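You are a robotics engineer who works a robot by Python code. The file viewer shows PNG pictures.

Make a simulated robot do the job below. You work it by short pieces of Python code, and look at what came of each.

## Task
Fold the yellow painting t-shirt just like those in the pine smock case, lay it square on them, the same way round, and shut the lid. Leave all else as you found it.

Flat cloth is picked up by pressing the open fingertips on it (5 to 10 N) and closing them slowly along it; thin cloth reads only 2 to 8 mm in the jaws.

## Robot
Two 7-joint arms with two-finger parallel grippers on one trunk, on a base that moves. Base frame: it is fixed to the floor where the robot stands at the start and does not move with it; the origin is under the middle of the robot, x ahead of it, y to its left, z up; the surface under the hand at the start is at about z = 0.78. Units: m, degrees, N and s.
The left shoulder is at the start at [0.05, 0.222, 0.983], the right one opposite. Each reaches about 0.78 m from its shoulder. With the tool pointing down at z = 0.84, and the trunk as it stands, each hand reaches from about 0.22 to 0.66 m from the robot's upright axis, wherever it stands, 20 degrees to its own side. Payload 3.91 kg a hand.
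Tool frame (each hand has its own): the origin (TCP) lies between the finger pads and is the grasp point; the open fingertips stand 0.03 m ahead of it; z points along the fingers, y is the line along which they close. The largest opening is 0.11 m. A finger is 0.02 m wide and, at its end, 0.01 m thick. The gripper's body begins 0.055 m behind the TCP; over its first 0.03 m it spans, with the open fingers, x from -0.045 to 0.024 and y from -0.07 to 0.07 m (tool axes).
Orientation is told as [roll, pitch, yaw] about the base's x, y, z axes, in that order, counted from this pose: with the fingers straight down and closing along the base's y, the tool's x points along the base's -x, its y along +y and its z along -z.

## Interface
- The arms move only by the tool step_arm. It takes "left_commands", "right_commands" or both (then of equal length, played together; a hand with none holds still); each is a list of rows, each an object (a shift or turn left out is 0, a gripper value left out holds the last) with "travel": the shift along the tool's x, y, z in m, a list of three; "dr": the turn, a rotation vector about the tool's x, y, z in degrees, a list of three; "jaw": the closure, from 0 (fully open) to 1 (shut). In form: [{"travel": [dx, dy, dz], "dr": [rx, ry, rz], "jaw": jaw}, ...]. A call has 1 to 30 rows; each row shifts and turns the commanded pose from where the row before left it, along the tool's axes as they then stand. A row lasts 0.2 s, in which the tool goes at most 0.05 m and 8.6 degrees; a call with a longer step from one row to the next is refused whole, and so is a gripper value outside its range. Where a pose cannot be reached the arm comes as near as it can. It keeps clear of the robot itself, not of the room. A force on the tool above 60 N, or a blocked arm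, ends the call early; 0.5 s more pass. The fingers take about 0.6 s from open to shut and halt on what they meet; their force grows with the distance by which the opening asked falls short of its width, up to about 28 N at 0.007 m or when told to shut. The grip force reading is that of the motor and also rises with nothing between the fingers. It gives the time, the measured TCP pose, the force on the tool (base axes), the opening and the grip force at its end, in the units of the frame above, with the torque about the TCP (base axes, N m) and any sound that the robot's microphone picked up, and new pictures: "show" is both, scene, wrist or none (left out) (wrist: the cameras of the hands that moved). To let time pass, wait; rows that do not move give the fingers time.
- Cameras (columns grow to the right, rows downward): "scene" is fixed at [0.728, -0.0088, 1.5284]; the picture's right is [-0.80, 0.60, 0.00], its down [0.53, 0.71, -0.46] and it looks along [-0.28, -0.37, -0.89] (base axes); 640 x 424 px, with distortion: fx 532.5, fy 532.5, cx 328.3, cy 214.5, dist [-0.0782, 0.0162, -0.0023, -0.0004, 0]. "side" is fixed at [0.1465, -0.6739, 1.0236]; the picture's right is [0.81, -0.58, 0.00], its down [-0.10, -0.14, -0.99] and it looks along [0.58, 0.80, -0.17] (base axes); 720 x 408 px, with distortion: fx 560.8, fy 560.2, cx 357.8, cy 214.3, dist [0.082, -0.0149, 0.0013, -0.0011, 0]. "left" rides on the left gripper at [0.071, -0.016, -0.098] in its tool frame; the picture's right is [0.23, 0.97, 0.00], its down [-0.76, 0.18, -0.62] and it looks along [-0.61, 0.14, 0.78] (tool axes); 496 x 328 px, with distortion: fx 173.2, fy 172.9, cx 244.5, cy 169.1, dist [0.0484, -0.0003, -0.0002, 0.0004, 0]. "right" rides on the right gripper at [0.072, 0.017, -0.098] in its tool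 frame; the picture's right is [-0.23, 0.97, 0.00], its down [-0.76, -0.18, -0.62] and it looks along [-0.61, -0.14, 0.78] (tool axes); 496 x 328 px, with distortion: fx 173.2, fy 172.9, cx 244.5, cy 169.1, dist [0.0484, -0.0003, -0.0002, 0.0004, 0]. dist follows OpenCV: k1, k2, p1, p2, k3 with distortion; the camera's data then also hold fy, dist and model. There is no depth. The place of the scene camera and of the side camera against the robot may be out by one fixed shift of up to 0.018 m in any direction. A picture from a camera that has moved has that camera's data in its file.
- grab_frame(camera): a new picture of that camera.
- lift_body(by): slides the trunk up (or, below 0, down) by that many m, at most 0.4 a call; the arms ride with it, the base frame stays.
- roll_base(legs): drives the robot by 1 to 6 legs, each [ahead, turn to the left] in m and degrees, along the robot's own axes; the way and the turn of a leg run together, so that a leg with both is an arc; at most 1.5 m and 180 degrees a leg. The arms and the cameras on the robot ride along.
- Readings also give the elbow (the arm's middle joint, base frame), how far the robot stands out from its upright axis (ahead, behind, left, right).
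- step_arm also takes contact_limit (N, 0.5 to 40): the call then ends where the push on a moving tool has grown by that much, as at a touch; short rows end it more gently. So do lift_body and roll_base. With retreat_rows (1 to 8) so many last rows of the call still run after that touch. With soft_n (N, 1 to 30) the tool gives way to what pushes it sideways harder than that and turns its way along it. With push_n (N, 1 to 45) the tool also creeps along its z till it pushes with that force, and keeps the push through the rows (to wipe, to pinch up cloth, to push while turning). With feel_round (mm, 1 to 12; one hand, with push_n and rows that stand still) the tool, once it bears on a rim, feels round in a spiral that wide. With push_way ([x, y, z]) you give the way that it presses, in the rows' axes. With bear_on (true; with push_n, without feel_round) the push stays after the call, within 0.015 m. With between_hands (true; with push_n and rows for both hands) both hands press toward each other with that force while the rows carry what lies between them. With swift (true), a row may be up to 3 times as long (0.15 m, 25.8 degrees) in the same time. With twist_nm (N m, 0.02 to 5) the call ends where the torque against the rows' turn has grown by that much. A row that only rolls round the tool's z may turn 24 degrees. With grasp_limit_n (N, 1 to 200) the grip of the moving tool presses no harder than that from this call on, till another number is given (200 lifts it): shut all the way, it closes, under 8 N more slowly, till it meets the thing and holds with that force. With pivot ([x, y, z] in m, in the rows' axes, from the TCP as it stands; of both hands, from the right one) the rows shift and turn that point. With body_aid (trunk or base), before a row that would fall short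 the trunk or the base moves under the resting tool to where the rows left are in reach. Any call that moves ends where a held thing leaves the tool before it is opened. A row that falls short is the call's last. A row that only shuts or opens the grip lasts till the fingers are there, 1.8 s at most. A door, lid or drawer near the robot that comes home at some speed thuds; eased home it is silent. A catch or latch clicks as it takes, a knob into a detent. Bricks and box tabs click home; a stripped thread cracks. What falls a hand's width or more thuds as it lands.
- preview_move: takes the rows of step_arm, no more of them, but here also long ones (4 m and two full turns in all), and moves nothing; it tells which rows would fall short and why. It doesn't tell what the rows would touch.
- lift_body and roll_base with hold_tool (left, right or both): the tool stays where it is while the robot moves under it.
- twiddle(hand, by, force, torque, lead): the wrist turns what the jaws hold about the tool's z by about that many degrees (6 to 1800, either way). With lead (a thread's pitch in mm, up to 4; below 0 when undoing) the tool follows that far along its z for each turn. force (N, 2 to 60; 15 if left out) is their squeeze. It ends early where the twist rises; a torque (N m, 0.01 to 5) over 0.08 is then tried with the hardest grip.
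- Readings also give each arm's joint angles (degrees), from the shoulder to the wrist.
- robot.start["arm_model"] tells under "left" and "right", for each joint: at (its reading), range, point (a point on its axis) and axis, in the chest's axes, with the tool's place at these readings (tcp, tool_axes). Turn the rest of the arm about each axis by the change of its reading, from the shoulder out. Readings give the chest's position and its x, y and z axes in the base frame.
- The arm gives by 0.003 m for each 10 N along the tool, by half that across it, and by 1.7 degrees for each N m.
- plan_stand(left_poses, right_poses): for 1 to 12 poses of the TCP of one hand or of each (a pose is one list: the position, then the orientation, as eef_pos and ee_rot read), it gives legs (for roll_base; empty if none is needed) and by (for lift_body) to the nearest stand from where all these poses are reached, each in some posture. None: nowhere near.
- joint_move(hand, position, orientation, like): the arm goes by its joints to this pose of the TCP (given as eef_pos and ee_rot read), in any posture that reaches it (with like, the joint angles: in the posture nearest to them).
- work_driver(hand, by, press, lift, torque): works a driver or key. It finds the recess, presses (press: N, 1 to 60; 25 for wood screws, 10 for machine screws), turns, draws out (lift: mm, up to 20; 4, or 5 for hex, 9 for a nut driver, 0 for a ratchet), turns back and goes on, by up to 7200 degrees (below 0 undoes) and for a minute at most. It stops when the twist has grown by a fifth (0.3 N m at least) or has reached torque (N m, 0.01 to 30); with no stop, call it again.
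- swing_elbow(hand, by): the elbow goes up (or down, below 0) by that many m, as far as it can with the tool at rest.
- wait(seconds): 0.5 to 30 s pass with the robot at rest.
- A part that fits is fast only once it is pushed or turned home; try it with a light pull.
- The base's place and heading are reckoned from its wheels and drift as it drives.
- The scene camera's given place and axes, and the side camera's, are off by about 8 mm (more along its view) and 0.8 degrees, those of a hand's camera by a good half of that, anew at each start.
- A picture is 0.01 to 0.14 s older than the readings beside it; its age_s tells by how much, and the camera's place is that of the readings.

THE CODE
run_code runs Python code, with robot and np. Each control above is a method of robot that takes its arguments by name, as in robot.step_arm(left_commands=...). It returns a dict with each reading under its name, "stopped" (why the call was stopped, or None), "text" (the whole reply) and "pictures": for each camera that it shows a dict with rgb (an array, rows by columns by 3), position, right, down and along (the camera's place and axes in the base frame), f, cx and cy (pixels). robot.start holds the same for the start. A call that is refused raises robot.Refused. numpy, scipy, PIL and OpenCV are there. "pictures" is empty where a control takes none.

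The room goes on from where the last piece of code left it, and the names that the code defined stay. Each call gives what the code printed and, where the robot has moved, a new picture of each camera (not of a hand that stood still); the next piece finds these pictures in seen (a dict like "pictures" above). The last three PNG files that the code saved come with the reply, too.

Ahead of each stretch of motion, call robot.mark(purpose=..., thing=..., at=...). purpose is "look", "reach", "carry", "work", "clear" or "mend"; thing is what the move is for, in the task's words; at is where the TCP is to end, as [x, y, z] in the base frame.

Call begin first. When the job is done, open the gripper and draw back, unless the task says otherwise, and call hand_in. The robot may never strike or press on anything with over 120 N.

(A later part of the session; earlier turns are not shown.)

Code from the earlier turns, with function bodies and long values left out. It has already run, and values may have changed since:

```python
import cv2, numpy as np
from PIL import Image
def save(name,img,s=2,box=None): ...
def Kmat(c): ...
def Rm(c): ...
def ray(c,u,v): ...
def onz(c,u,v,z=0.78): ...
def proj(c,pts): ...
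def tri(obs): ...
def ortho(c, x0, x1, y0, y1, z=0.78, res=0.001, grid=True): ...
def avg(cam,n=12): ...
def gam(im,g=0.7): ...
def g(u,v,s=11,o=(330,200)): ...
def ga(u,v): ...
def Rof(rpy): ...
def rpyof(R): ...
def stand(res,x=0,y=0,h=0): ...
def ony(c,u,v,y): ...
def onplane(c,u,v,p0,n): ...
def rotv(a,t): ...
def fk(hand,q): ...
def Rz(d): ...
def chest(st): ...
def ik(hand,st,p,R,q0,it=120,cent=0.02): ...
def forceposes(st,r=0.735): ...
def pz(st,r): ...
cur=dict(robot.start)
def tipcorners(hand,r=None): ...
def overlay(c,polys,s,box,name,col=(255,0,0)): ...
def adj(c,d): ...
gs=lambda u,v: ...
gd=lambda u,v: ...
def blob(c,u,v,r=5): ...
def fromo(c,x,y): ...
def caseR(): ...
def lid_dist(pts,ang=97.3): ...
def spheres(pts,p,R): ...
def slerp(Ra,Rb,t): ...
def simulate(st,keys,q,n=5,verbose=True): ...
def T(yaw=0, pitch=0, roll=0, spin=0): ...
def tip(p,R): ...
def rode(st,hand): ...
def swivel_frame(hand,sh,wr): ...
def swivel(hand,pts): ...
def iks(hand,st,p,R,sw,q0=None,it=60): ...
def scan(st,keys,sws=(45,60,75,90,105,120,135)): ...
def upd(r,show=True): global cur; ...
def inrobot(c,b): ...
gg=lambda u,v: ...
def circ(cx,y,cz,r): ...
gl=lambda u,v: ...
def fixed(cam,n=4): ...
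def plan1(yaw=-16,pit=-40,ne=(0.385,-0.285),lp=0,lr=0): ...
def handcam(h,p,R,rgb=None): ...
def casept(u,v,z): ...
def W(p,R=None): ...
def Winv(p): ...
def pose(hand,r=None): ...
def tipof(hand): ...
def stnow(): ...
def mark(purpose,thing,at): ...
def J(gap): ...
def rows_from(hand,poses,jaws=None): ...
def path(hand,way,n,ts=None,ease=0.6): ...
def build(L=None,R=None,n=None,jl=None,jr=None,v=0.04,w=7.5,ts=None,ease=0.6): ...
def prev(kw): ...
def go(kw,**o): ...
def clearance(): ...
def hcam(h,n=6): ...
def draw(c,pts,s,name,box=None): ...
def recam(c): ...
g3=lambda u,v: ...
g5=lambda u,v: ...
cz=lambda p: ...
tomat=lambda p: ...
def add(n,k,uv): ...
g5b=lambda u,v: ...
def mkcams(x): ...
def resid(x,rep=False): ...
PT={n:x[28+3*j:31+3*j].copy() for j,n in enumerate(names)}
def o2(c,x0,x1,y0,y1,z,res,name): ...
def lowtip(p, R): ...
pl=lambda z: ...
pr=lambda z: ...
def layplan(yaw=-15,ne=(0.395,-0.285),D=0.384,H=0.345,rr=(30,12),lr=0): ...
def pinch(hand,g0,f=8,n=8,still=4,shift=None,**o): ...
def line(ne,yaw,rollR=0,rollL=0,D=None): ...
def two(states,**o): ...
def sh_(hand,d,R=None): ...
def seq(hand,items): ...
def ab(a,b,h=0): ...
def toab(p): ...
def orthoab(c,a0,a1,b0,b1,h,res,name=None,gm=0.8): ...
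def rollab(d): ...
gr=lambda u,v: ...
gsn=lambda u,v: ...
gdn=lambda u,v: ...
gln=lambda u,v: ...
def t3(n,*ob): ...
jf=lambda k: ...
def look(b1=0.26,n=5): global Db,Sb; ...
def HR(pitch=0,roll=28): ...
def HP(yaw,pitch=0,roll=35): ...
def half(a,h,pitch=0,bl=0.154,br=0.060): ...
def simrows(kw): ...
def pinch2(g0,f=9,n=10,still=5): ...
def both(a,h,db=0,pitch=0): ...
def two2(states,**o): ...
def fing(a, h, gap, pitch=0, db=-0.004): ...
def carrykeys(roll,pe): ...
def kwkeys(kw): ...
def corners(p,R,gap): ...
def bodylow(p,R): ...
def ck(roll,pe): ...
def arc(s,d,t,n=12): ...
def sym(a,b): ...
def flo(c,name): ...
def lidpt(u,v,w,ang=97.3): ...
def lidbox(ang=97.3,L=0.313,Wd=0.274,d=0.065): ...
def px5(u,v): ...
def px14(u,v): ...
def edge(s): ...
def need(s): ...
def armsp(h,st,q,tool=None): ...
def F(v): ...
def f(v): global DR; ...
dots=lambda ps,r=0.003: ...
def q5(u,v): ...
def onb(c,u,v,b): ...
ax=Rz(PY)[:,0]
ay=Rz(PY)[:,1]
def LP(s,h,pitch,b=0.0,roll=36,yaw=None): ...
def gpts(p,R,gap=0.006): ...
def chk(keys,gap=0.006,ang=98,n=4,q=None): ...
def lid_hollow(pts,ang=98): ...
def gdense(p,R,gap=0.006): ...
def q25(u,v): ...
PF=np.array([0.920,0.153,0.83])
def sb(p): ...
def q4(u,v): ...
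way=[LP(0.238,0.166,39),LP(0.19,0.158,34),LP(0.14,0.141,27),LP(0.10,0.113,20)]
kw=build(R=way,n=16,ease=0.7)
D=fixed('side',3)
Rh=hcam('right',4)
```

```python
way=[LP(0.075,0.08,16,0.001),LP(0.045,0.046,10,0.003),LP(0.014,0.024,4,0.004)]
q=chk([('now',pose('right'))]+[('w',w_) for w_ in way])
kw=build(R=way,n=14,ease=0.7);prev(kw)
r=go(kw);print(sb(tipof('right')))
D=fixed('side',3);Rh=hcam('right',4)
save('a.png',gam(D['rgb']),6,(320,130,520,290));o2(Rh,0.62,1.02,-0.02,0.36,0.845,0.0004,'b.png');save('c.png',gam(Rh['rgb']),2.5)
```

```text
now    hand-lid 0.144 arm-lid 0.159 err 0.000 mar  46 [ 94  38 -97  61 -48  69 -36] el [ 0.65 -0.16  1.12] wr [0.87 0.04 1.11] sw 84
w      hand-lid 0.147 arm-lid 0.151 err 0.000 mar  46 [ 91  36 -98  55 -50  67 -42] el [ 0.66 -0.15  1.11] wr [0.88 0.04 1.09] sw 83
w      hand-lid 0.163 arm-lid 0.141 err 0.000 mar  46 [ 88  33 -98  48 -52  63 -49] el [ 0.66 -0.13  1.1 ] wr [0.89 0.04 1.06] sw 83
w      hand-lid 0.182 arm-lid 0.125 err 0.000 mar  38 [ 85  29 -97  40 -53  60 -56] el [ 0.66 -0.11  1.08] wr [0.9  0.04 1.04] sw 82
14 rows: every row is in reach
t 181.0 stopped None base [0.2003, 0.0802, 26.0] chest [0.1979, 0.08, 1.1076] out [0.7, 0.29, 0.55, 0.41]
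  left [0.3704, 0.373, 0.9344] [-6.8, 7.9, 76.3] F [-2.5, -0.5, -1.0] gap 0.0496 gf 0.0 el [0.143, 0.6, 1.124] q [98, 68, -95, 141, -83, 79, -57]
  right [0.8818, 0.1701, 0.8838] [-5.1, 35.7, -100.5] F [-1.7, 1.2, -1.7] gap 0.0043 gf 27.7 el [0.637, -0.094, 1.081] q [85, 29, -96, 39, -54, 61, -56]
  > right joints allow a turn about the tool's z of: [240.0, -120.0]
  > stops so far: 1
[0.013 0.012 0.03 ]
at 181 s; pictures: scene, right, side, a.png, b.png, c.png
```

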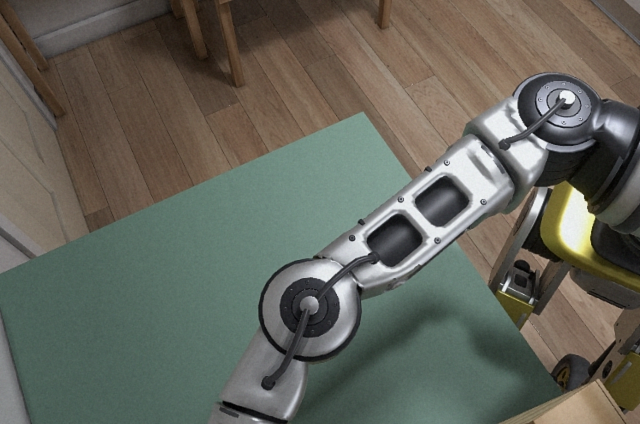

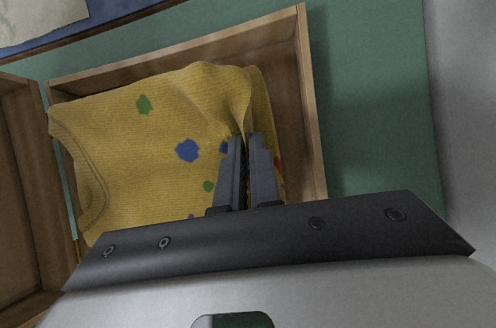

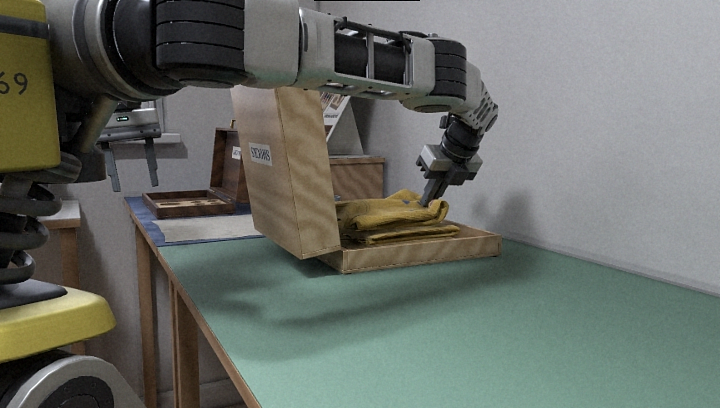

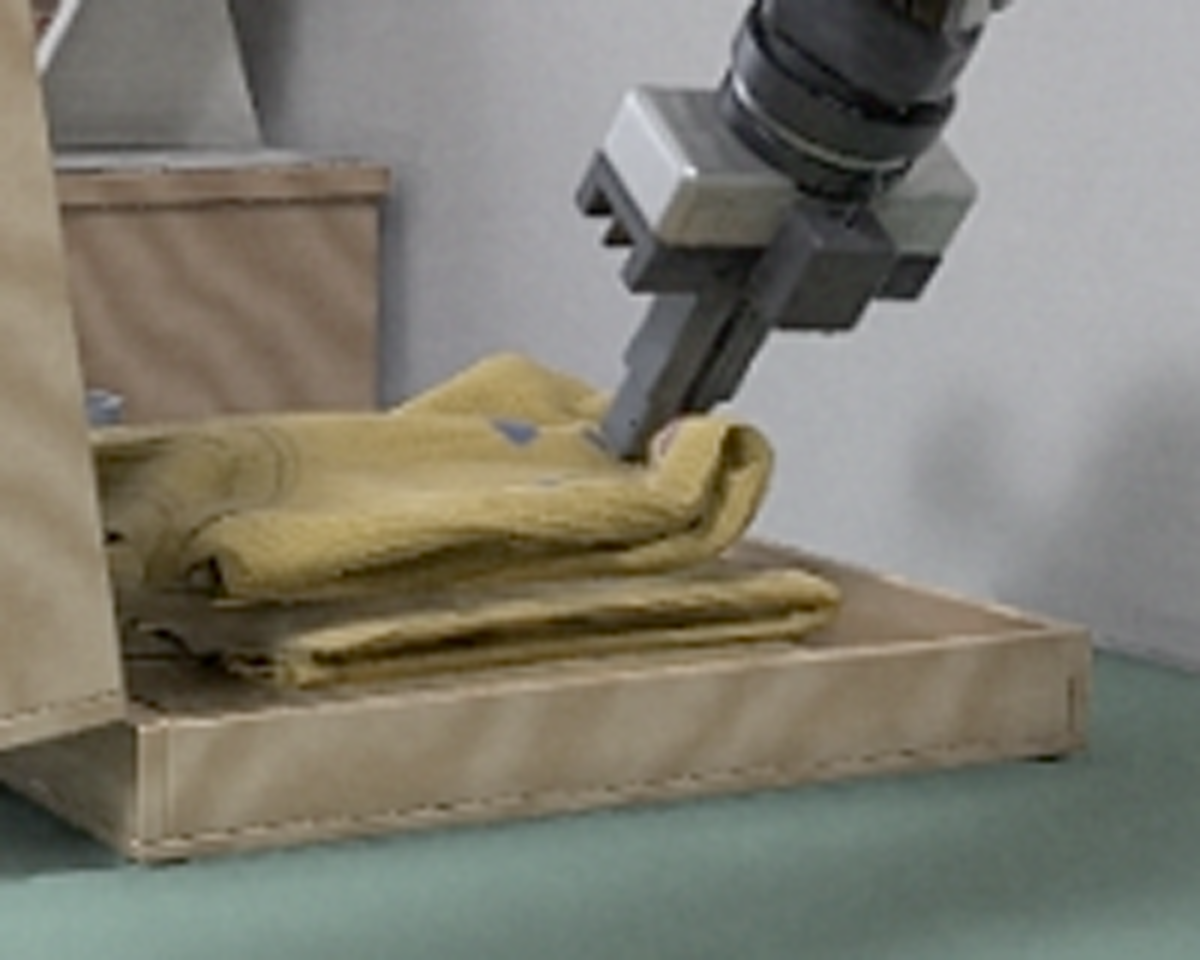

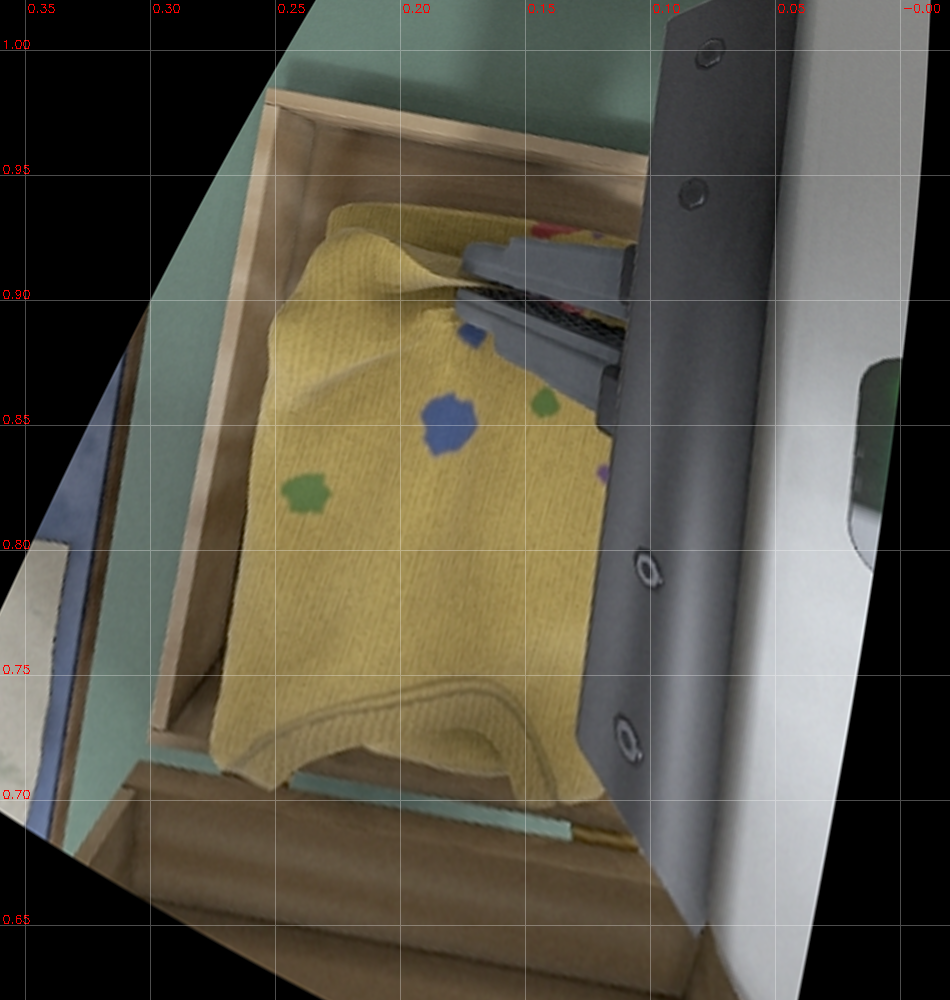

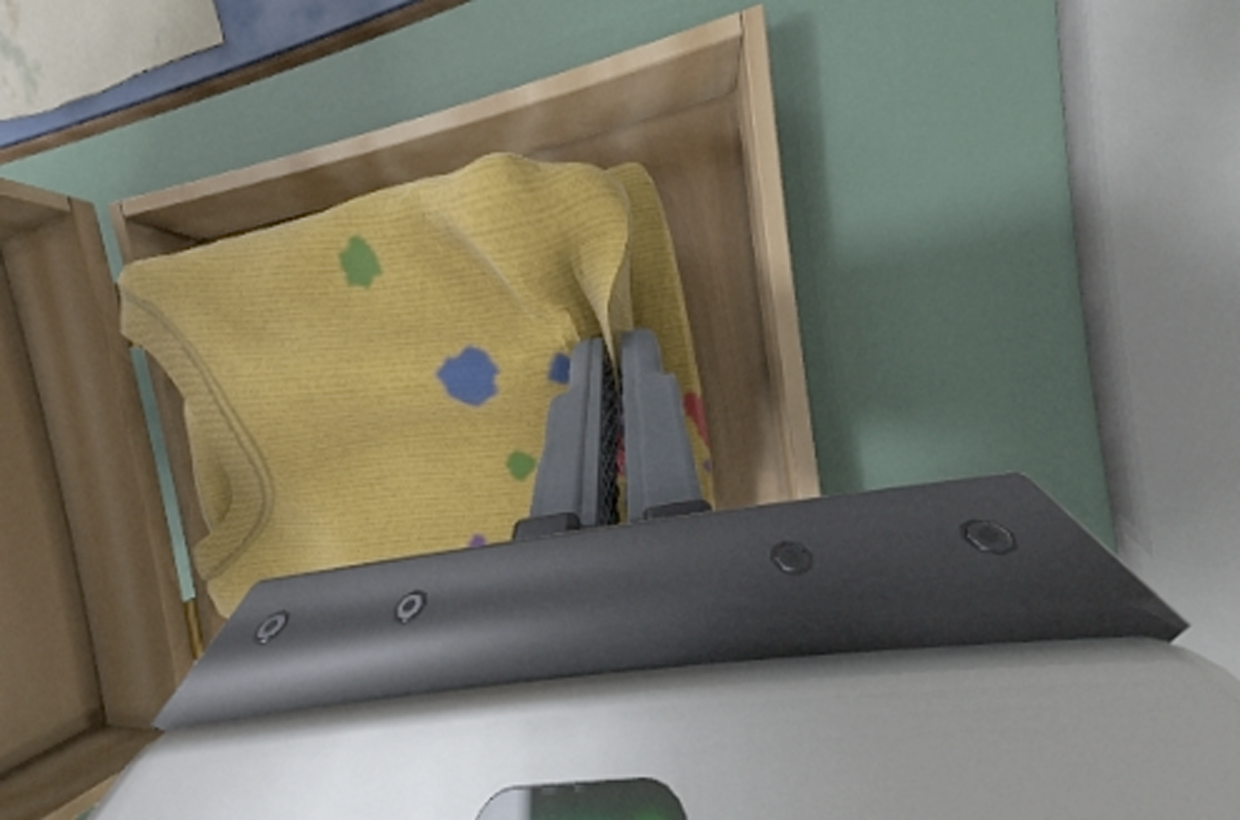

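```python
def q6(u,v): return (320+(u+.5)/6-.5,130+(v+.5)/6-.5)
def tri2(c1,uv1,c2,uv2):
    A=np.zeros((3,3));b=np.zeros(3);L_=[]
    for c,uv in ((c1,uv1),(c2,uv2)):
        d=ray(c,*uv);d=d/np.linalg.norm(d);M=np.eye(3)-np.outer(d,d);o=np.array(c['position']);A+=M;b+=M@o;L_.append((M,o))
    p=np.linalg.solve(A,b);return p,np.linalg.norm(L_[0][0]@(p-L_[0][1]))*2
for nm,a,b,k in (('B',(468,377),(517,433),'pB'),('D',(521,465),(548,482),'pD'),('collar',(272,490),(298,462),None)):
    p,e=tri2(Rh,q25(*a),D,q6(*b));print(nm,sb(p),round(e,4),None if k is None else sb(PT[k]))
print('A',[sb(onz(Rh,*q25(360,262),z)) for z in (0.85,0.86,0.87)],sb(PT['pA']))
for nm,uv,b in (('my NR top',(225,530),-0.085),('my NR low',(225,603),-0.085),('my mid top',(500,490),-0.085),('my mid low',(500,580),-0.08),('my FR apex',(772,455),-0.08),('my FR top',(735,422),-0.08),('my FR low',(700,560),-0.08),('pile FR top',(800,572),-0.085),('pile FR',(840,595),-0.085),('left hump',(505,355),0.085)):
    print(nm,sb(onplane(D,*q6(*uv),PF+b*ay,ay)))
D=fixed('side',10);save('a.png',gam(D['rgb'],0.7),9,(335,180,475,260))
```

```text
B [0.061 0.014 0.037] 0.0 [ 0.051  0.016 -0.006]
D [ 0.061 -0.016  0.023] 0.0125 [ 0.041 -0.022 -0.005]
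collar [ 0.153 -0.011  0.035] 0.0065 None
A [array([0.104, 0.067, 0.02 ]), array([0.096, 0.062, 0.03 ]), array([0.089, 0.058, 0.04 ])] [ 0.09   0.062 -0.002]
my NR top [ 0.219 -0.085  0.032]
my NR low [ 0.219 -0.085  0.011]
my mid top [ 0.129 -0.085  0.037]
my mid low [ 0.125 -0.08   0.009]
my FR apex [ 0.027 -0.08   0.04 ]
my FR top [ 0.042 -0.08   0.052]
my FR low [ 0.053 -0.08   0.009]
pile FR top [ 0.019 -0.085  0.004]
pile FR [ 0.003 -0.085 -0.005]
left hump [0.022 0.085 0.053]
at 181 s; pictures: a.png
```

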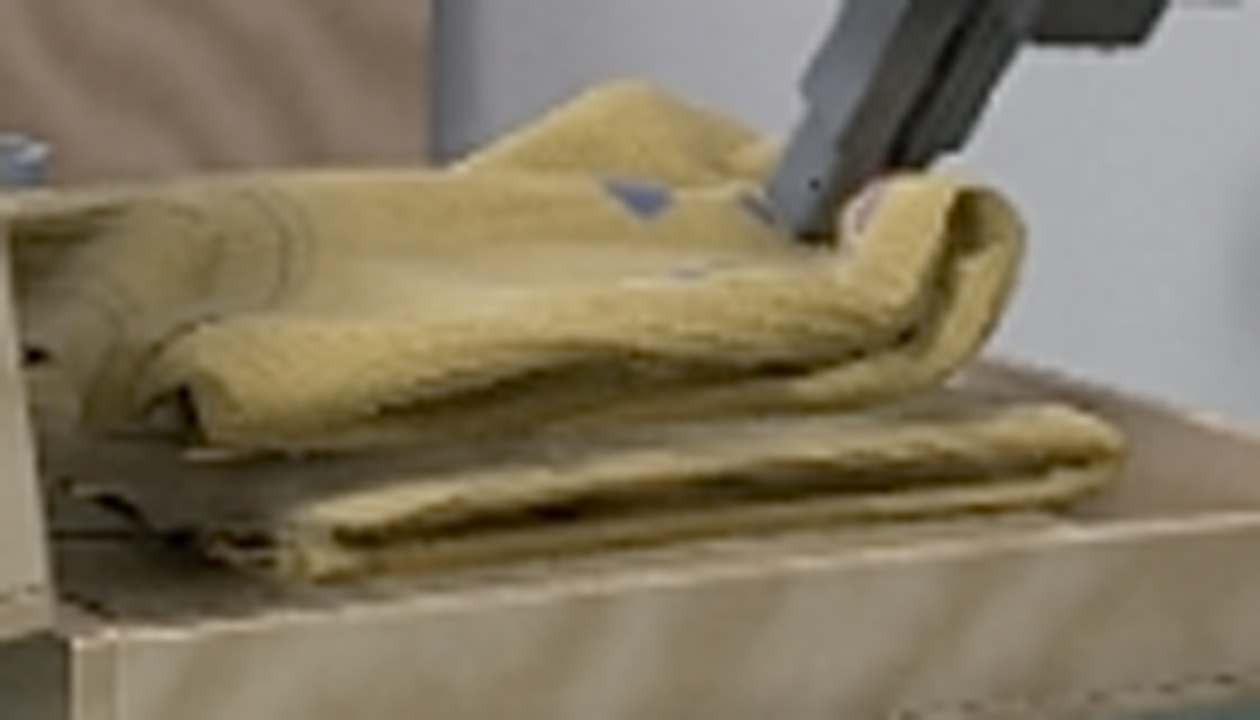

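```python
P1=LP(0.002,0.021,2,0.003)
kw=build(R=[P1],n=4,ease=0.7)
rows=kw['right_commands']
yv=P1[1][:,1]*np.sign(P1[1][:,1]@ax)
items=[(w_,None) for w_ in path('right',[P1],4,None,0.7)]+[(P1,None)]
for g_ in (0.010,0.018,0.026,0.034):
    items.append(((P1[0]+yv*(g_-0.004)/2,P1[1]),J(g_)))
kw={'right_commands':seq('right',items)};prev(kw);simrows(kw)
```

```text
9 rows: every row is in reach
sim {'lid': [0.123, 0.119, 0.118, 0.108, 0.09], 'arms': [0.334, 0.334, 0.334, 0.334, 0.331]} mar 2.948155544829575 err 7.622463121628215e-05
at 181 s; pictures: scene, side
```

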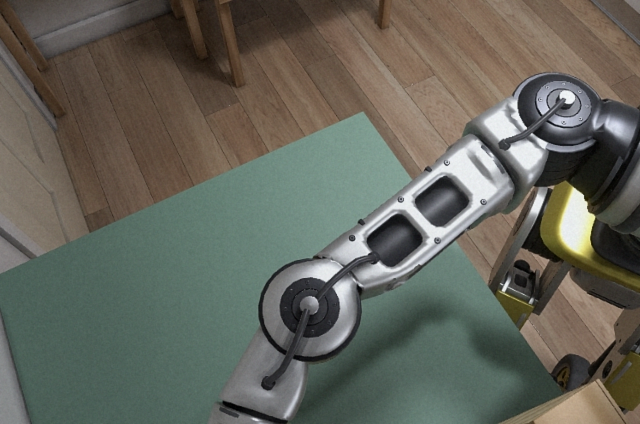

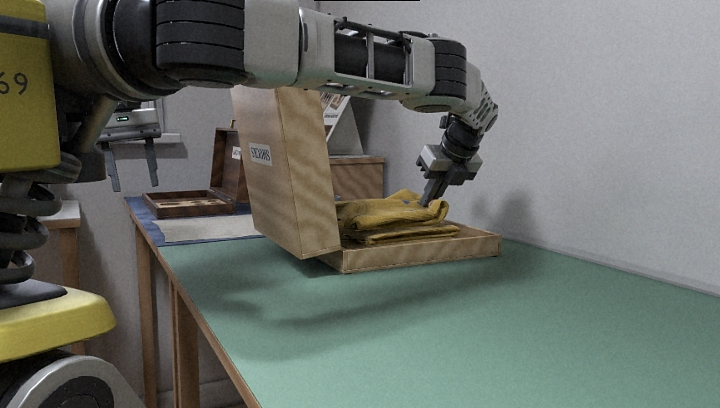

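```python
mark('carry','yellow painting t-shirt',P1[0])
r=go(kw);print(sb(tipof('right')))
D=fixed('side',8);Rh=hcam('right',4)
save('a.png',gam(D['rgb'],0.7),8,(335,170,485,265));o2(Rh,0.62,1.02,-0.02,0.36,0.855,0.0004,'b.png');save('c.png',gam(Rh['rgb']),2.5)
```

```text
t 183.4 stopped None base [0.2004, 0.0802, 26.0] chest [0.198, 0.0803, 1.1076] out [0.72, 0.29, 0.55, 0.38]
  left [0.3704, 0.3732, 0.9343] [-6.8, 7.9, 76.3] F [-1.6, -0.5, -1.0] gap 0.0496 gf 0.2 el [0.143, 0.6, 1.124] q [98, 68, -95, 141, -83, 79, -57]
  right [0.9071, 0.1675, 0.8814] [-2.6, 36.2, -98.8] F [-1.6, 1.0, -2.0] gap 0.034 gf 0.0 el [0.633, -0.051, 1.073] q [83, 21, -94, 21, -52, 66, -66]
  > right joints allow a turn about the tool's z of: [240.0, -100.0]
  > stops so far: 1
[-0.013  0.013  0.027]
at 183 s; pictures: scene, right, side, a.png, b.png, c.png
```

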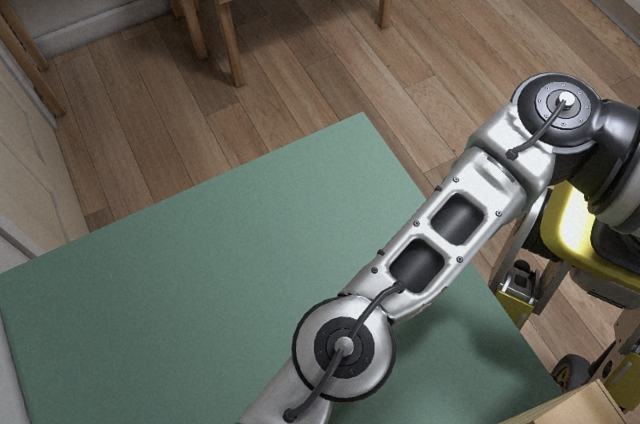

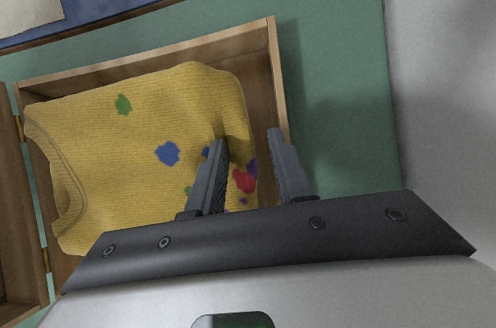

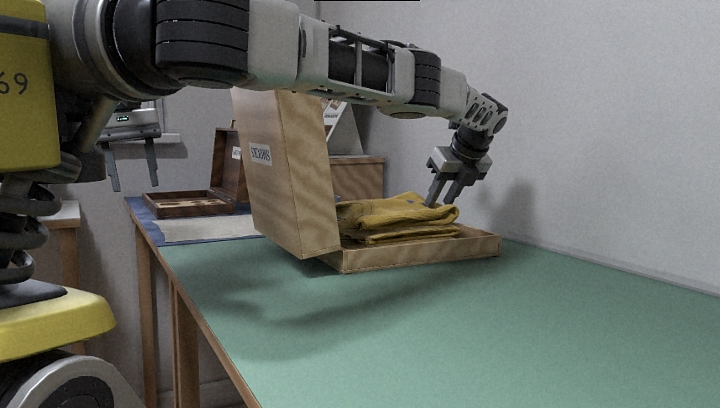

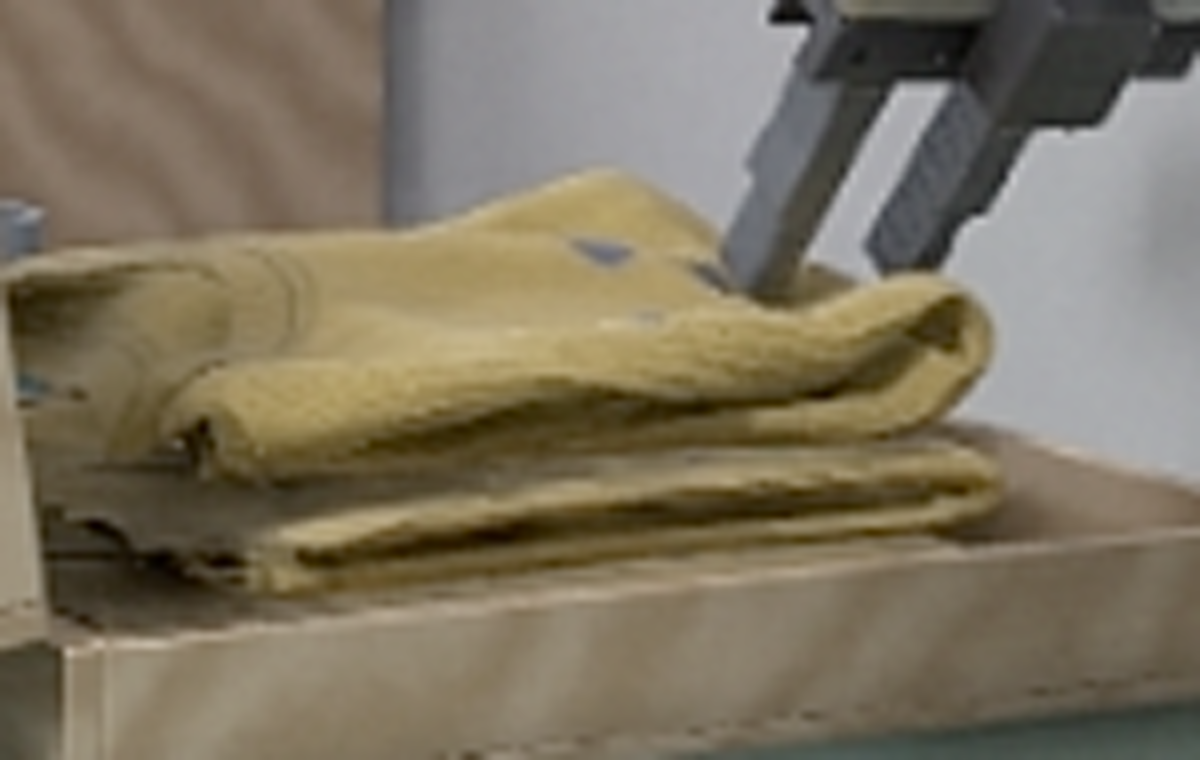

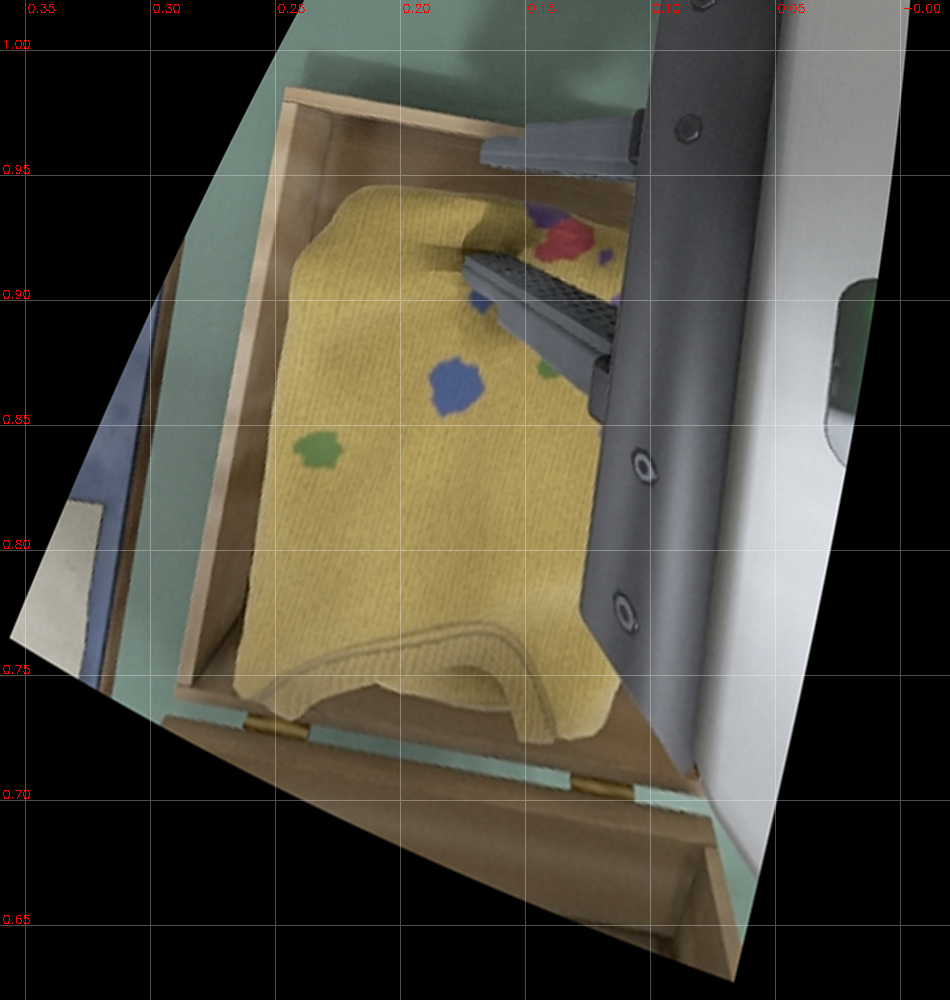

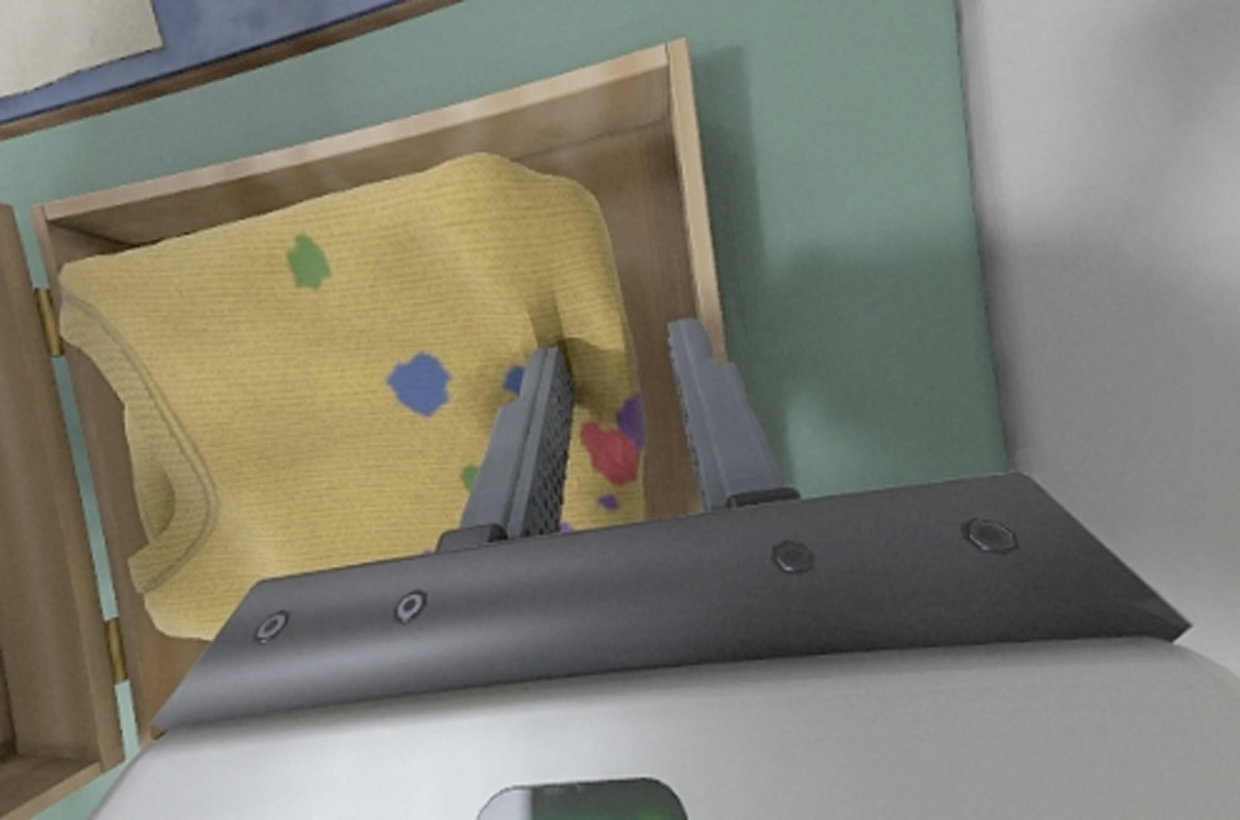

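```python
p0,R0_=pose('right')
way=[(p0+[-0.002,-0.004,0.035],R0_),LP(0.04,0.095,2,-0.045),LP(0.105,0.115,2,-0.095)]
q=chk([('now',pose('right'))]+[('w',w_) for w_ in way],gap=0.034)
kw=build(R=way,n=10,jr=J(0.034));prev(kw)
mark('clear','yellow painting t-shirt',way[-1][0])
r=go(kw)
D=fixed('side',8);Rh=hcam('right',6)
save('a.png',gam(D['rgb'],0.7),8,(335,170,485,265));o2(Rh,0.62,1.02,-0.02,0.36,0.855,0.0004,'b.png');save('c.png',gam(Rh['rgb']),4,(100,0,400,200))
```

```text
now    hand-lid 0.221 arm-lid 0.089 err 0.000 mar  19 [ 83  21 -94  21 -52  66 -66] el [ 0.65 -0.07  1.07] wr [0.92 0.03 1.03] sw 85
w      hand-lid 0.222 arm-lid 0.095 err 0.000 mar  22 [ 87  25 -95  29 -54  66 -61] el [ 0.66 -0.09  1.09] wr [0.92 0.03 1.07] sw 85
w      hand-lid 0.181 arm-lid 0.138 err 0.000 mar  41 [ 95  46 -99  67 -59  60 -43] el [ 0.65 -0.2   1.12] wr [ 0.86 -0.01  1.11] sw 83
w      hand-lid 0.124 arm-lid 0.166 err 0.000 mar  45 [ 102   62 -102   92  -65   57  -32] el [ 0.61 -0.27  1.14] wr [ 0.79 -0.05  1.13] sw 85
10 rows: every row is in reach
t 185.7 stopped None base [0.2003, 0.0802, 26.0] chest [0.1979, 0.08, 1.108] out [0.56, 0.29, 0.55, 0.54]
  left [0.3704, 0.373, 0.9345] [-6.8, 7.9, 76.3] F [-3.0, -1.2, -1.6] gap 0.0496 gf 0.0 el [0.143, 0.6, 1.124] q [98, 68, -95, 141, -83, 79, -57]
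  right [0.7764, 0.0834, 0.9745] [-1.7, 35.9, -98.5] F [0.3, 1.0, -3.1] gap 0.034 gf 0.0 el [0.591, -0.257, 1.137] q [102, 62, -102, 93, -65, 57, -32]
  > right joints allow a turn about the tool's z of: [220.0, -140.0]
  > stops so far: 1
at 186 s; pictures: scene, right, side, a.png, b.png, c.png
```

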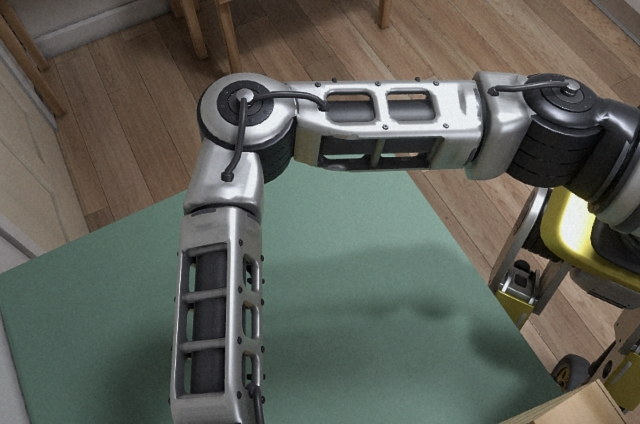

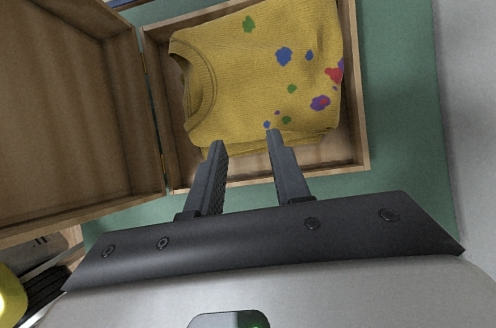

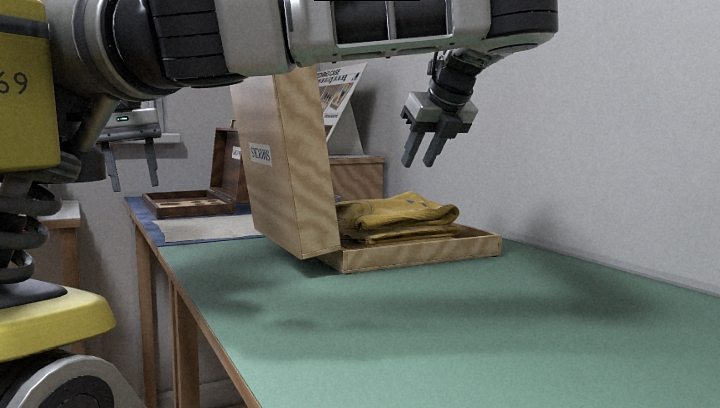

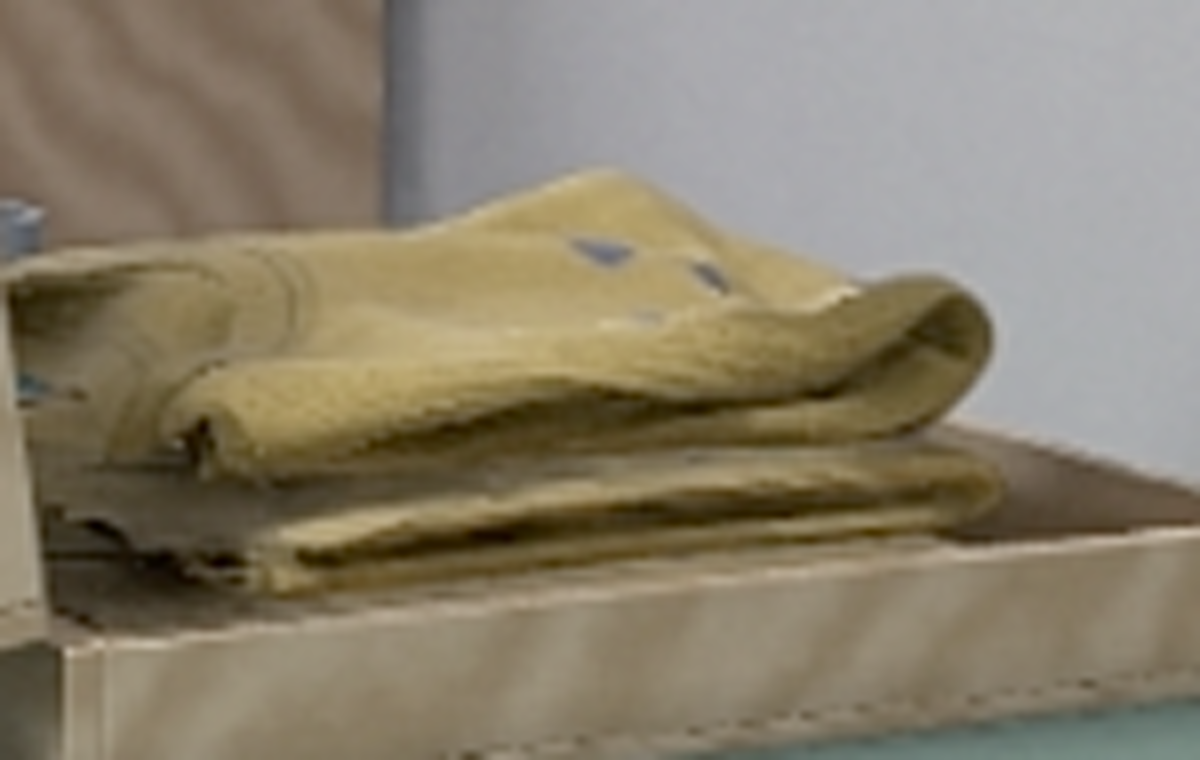

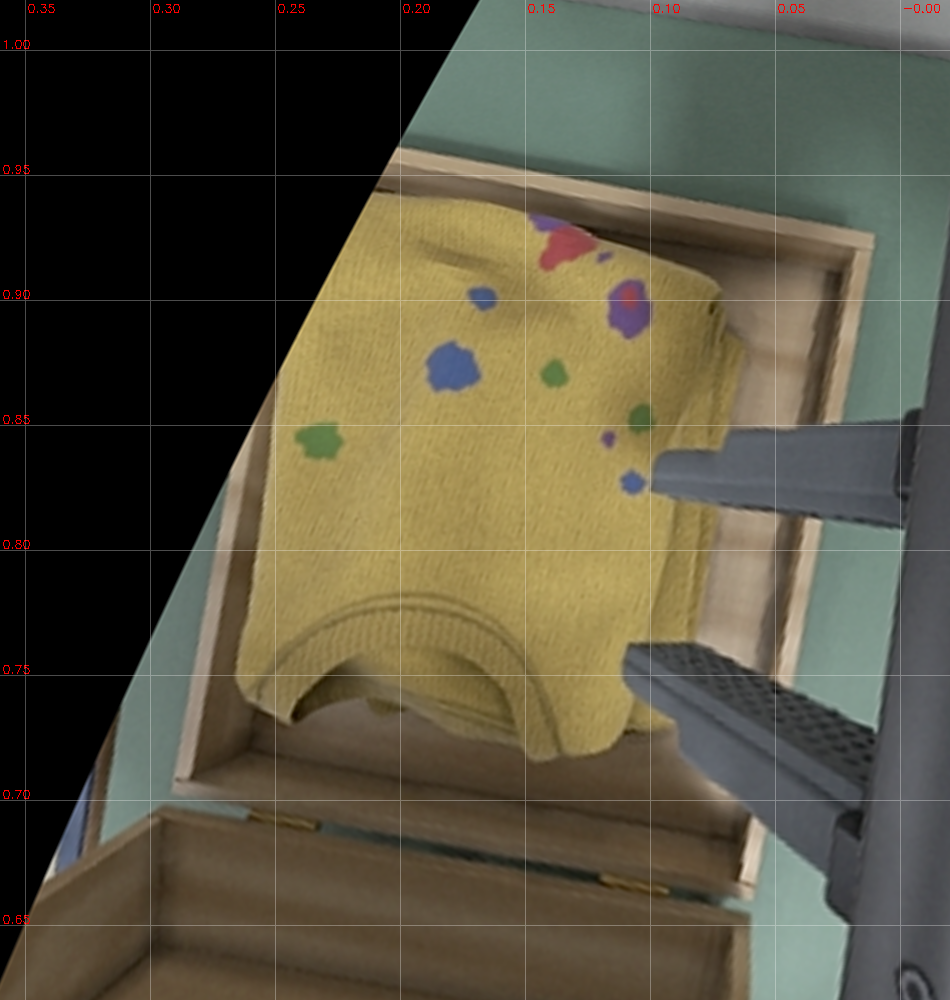

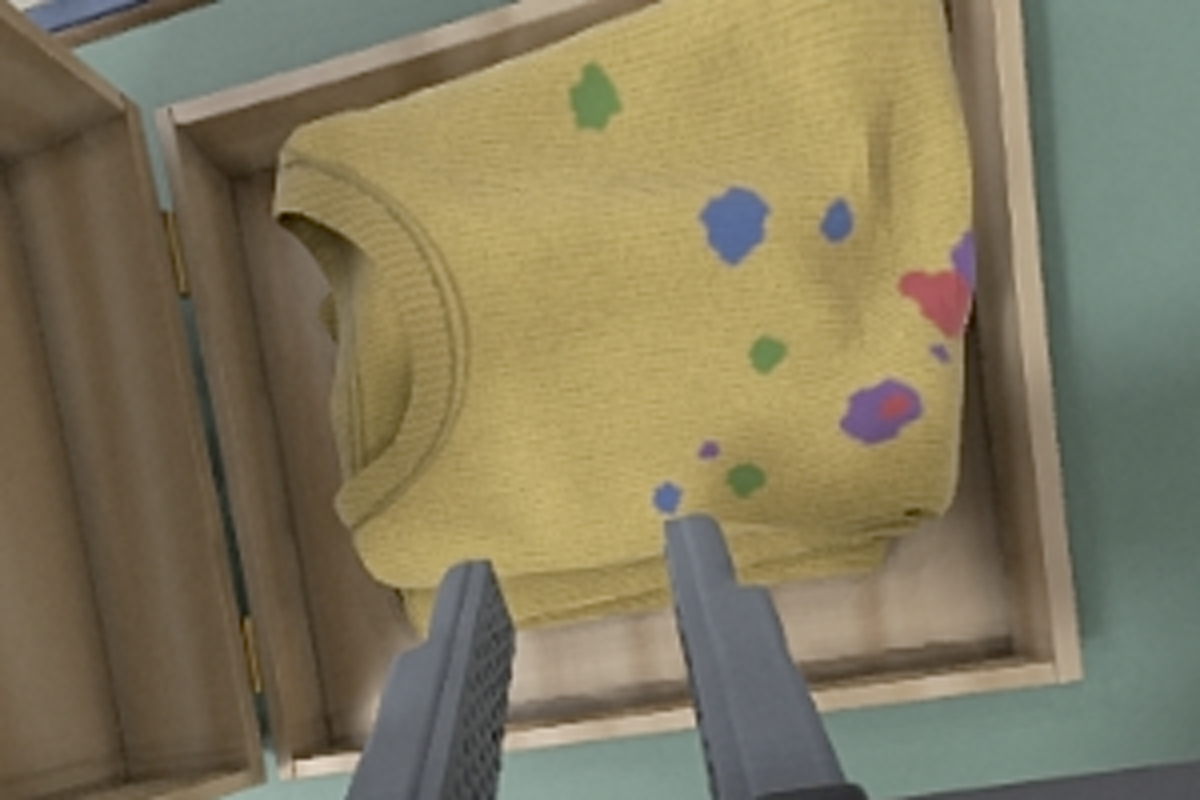

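```python
RA=Rh;DA=D
way=[LP(0.12,0.105,1,-0.035,roll=33),LP(0.128,0.068,0,0.010,roll=30)]
q=chk([('now',pose('right'))]+[('w',w_) for w_ in way],gap=0.07)
kw=build(R=way,n=7,jr=J(0.07));prev(kw)
mark('work','yellow painting t-shirt',LP(0.128,0.01,0,0.010,roll=30)[0])
r=go(kw)
D=fixed('side',8);Rh=hcam('right',6);RB=Rh
def sample(c,P_):
    uv=proj(c,P_.reshape(-1,3)).reshape(*P_.shape[:2],2).astype(np.float32)
    g_=c['rgbf'] if 'rgbf' in c else c['rgb']
    return cv2.remap(np.asarray(g_,np.float32),uv[...,0],uv[...,1],cv2.INTER_CUBIC,borderValue=0)
def pgrid(h,res=0.0005,s0=-0.05,s1=0.25,b0=-0.13,b1=0.13):
    ss,bb=np.meshgrid(np.arange(s0,s1,res),np.arange(b1,b0,-res),indexing='ij')
    return PF-ss[...,None]*ax+bb[...,None]*ay+np.array([0,0,h])
def pview(c,h,res=0.0004):
    im=gam(np.clip(sample(c,pgrid(h,res)),0,255).astype(np.uint8),0.8).copy()
    f=lambda s,b:(int((0.13-b)/res),int((s+0.05)/res))
    for s in np.arange(0,0.21,0.05): cv2.line(im,f(s,0.13),f(s,0.12),(255,0,0),1);cv2.putText(im,'%.2f'%s,f(s-0.002,0.13),0,0.4,(255,0,0),1)
    for b in np.arange(-0.1,0.11,0.05): cv2.line(im,f(-0.05,b),f(-0.04,b),(255,0,0),1);cv2.putText(im,'%.2f'%b,f(-0.033,b+0.005),0,0.4,(255,0,0),1)
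    cv2.polylines(im,[np.array([f(0.0,0.087),f(0.0,-0.083),f(0.195,-0.083),f(0.207,-0.045),f(0.207,0.05),f(0.183,0.088)])],True,(255,255,255),1)
    return im
Image.fromarray(np.hstack([pview(RA,0.03),pview(RB,0.03)])).save('a.png');save('c.png',gam(Rh['rgb']),2.5)
```

```text
now    hand-lid 0.122 arm-lid 0.164 err 0.000 mar  44 [ 102   62 -103   93  -65   57  -31] el [ 0.61 -0.27  1.14] wr [ 0.79 -0.05  1.13] sw 85
w      hand-lid 0.102 arm-lid 0.136 err 0.000 mar  43 [ 102   51 -104   90  -69   55  -23] el [ 0.63 -0.22  1.15] wr [0.78 0.03 1.12] sw 81
w      hand-lid 0.087 arm-lid 0.109 err 0.000 mar  40 [  99   41 -107   85  -73   51  -18] el [ 0.65 -0.17  1.14] wr [0.78 0.08 1.09] sw 77
7 rows: every row is in reach
t 187.5 stopped None base [0.2004, 0.0802, 26.0] chest [0.1979, 0.0801, 1.1074] out [0.61, 0.29, 0.55, 0.47]
  left [0.3704, 0.373, 0.9344] [-6.8, 7.9, 76.2] F [-3.1, -0.6, -1.1] gap 0.0496 gf 0.1 el [0.143, 0.6, 1.124] q [98, 68, -95, 141, -83, 79, -57]
  right [0.7681, 0.1951, 0.9282] [-0.2, 29.8, -97.5] F [-0.4, 0.0, -1.9] gap 0.07 gf 0.0 el [0.631, -0.154, 1.142] q [100, 40, -108, 84, -72, 51, -19]
  > right joints allow a turn about the tool's z of: [210.0, -150.0]
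  > stops so far: 1
at 188 s; pictures: scene, right, side, a.png, c.png
```

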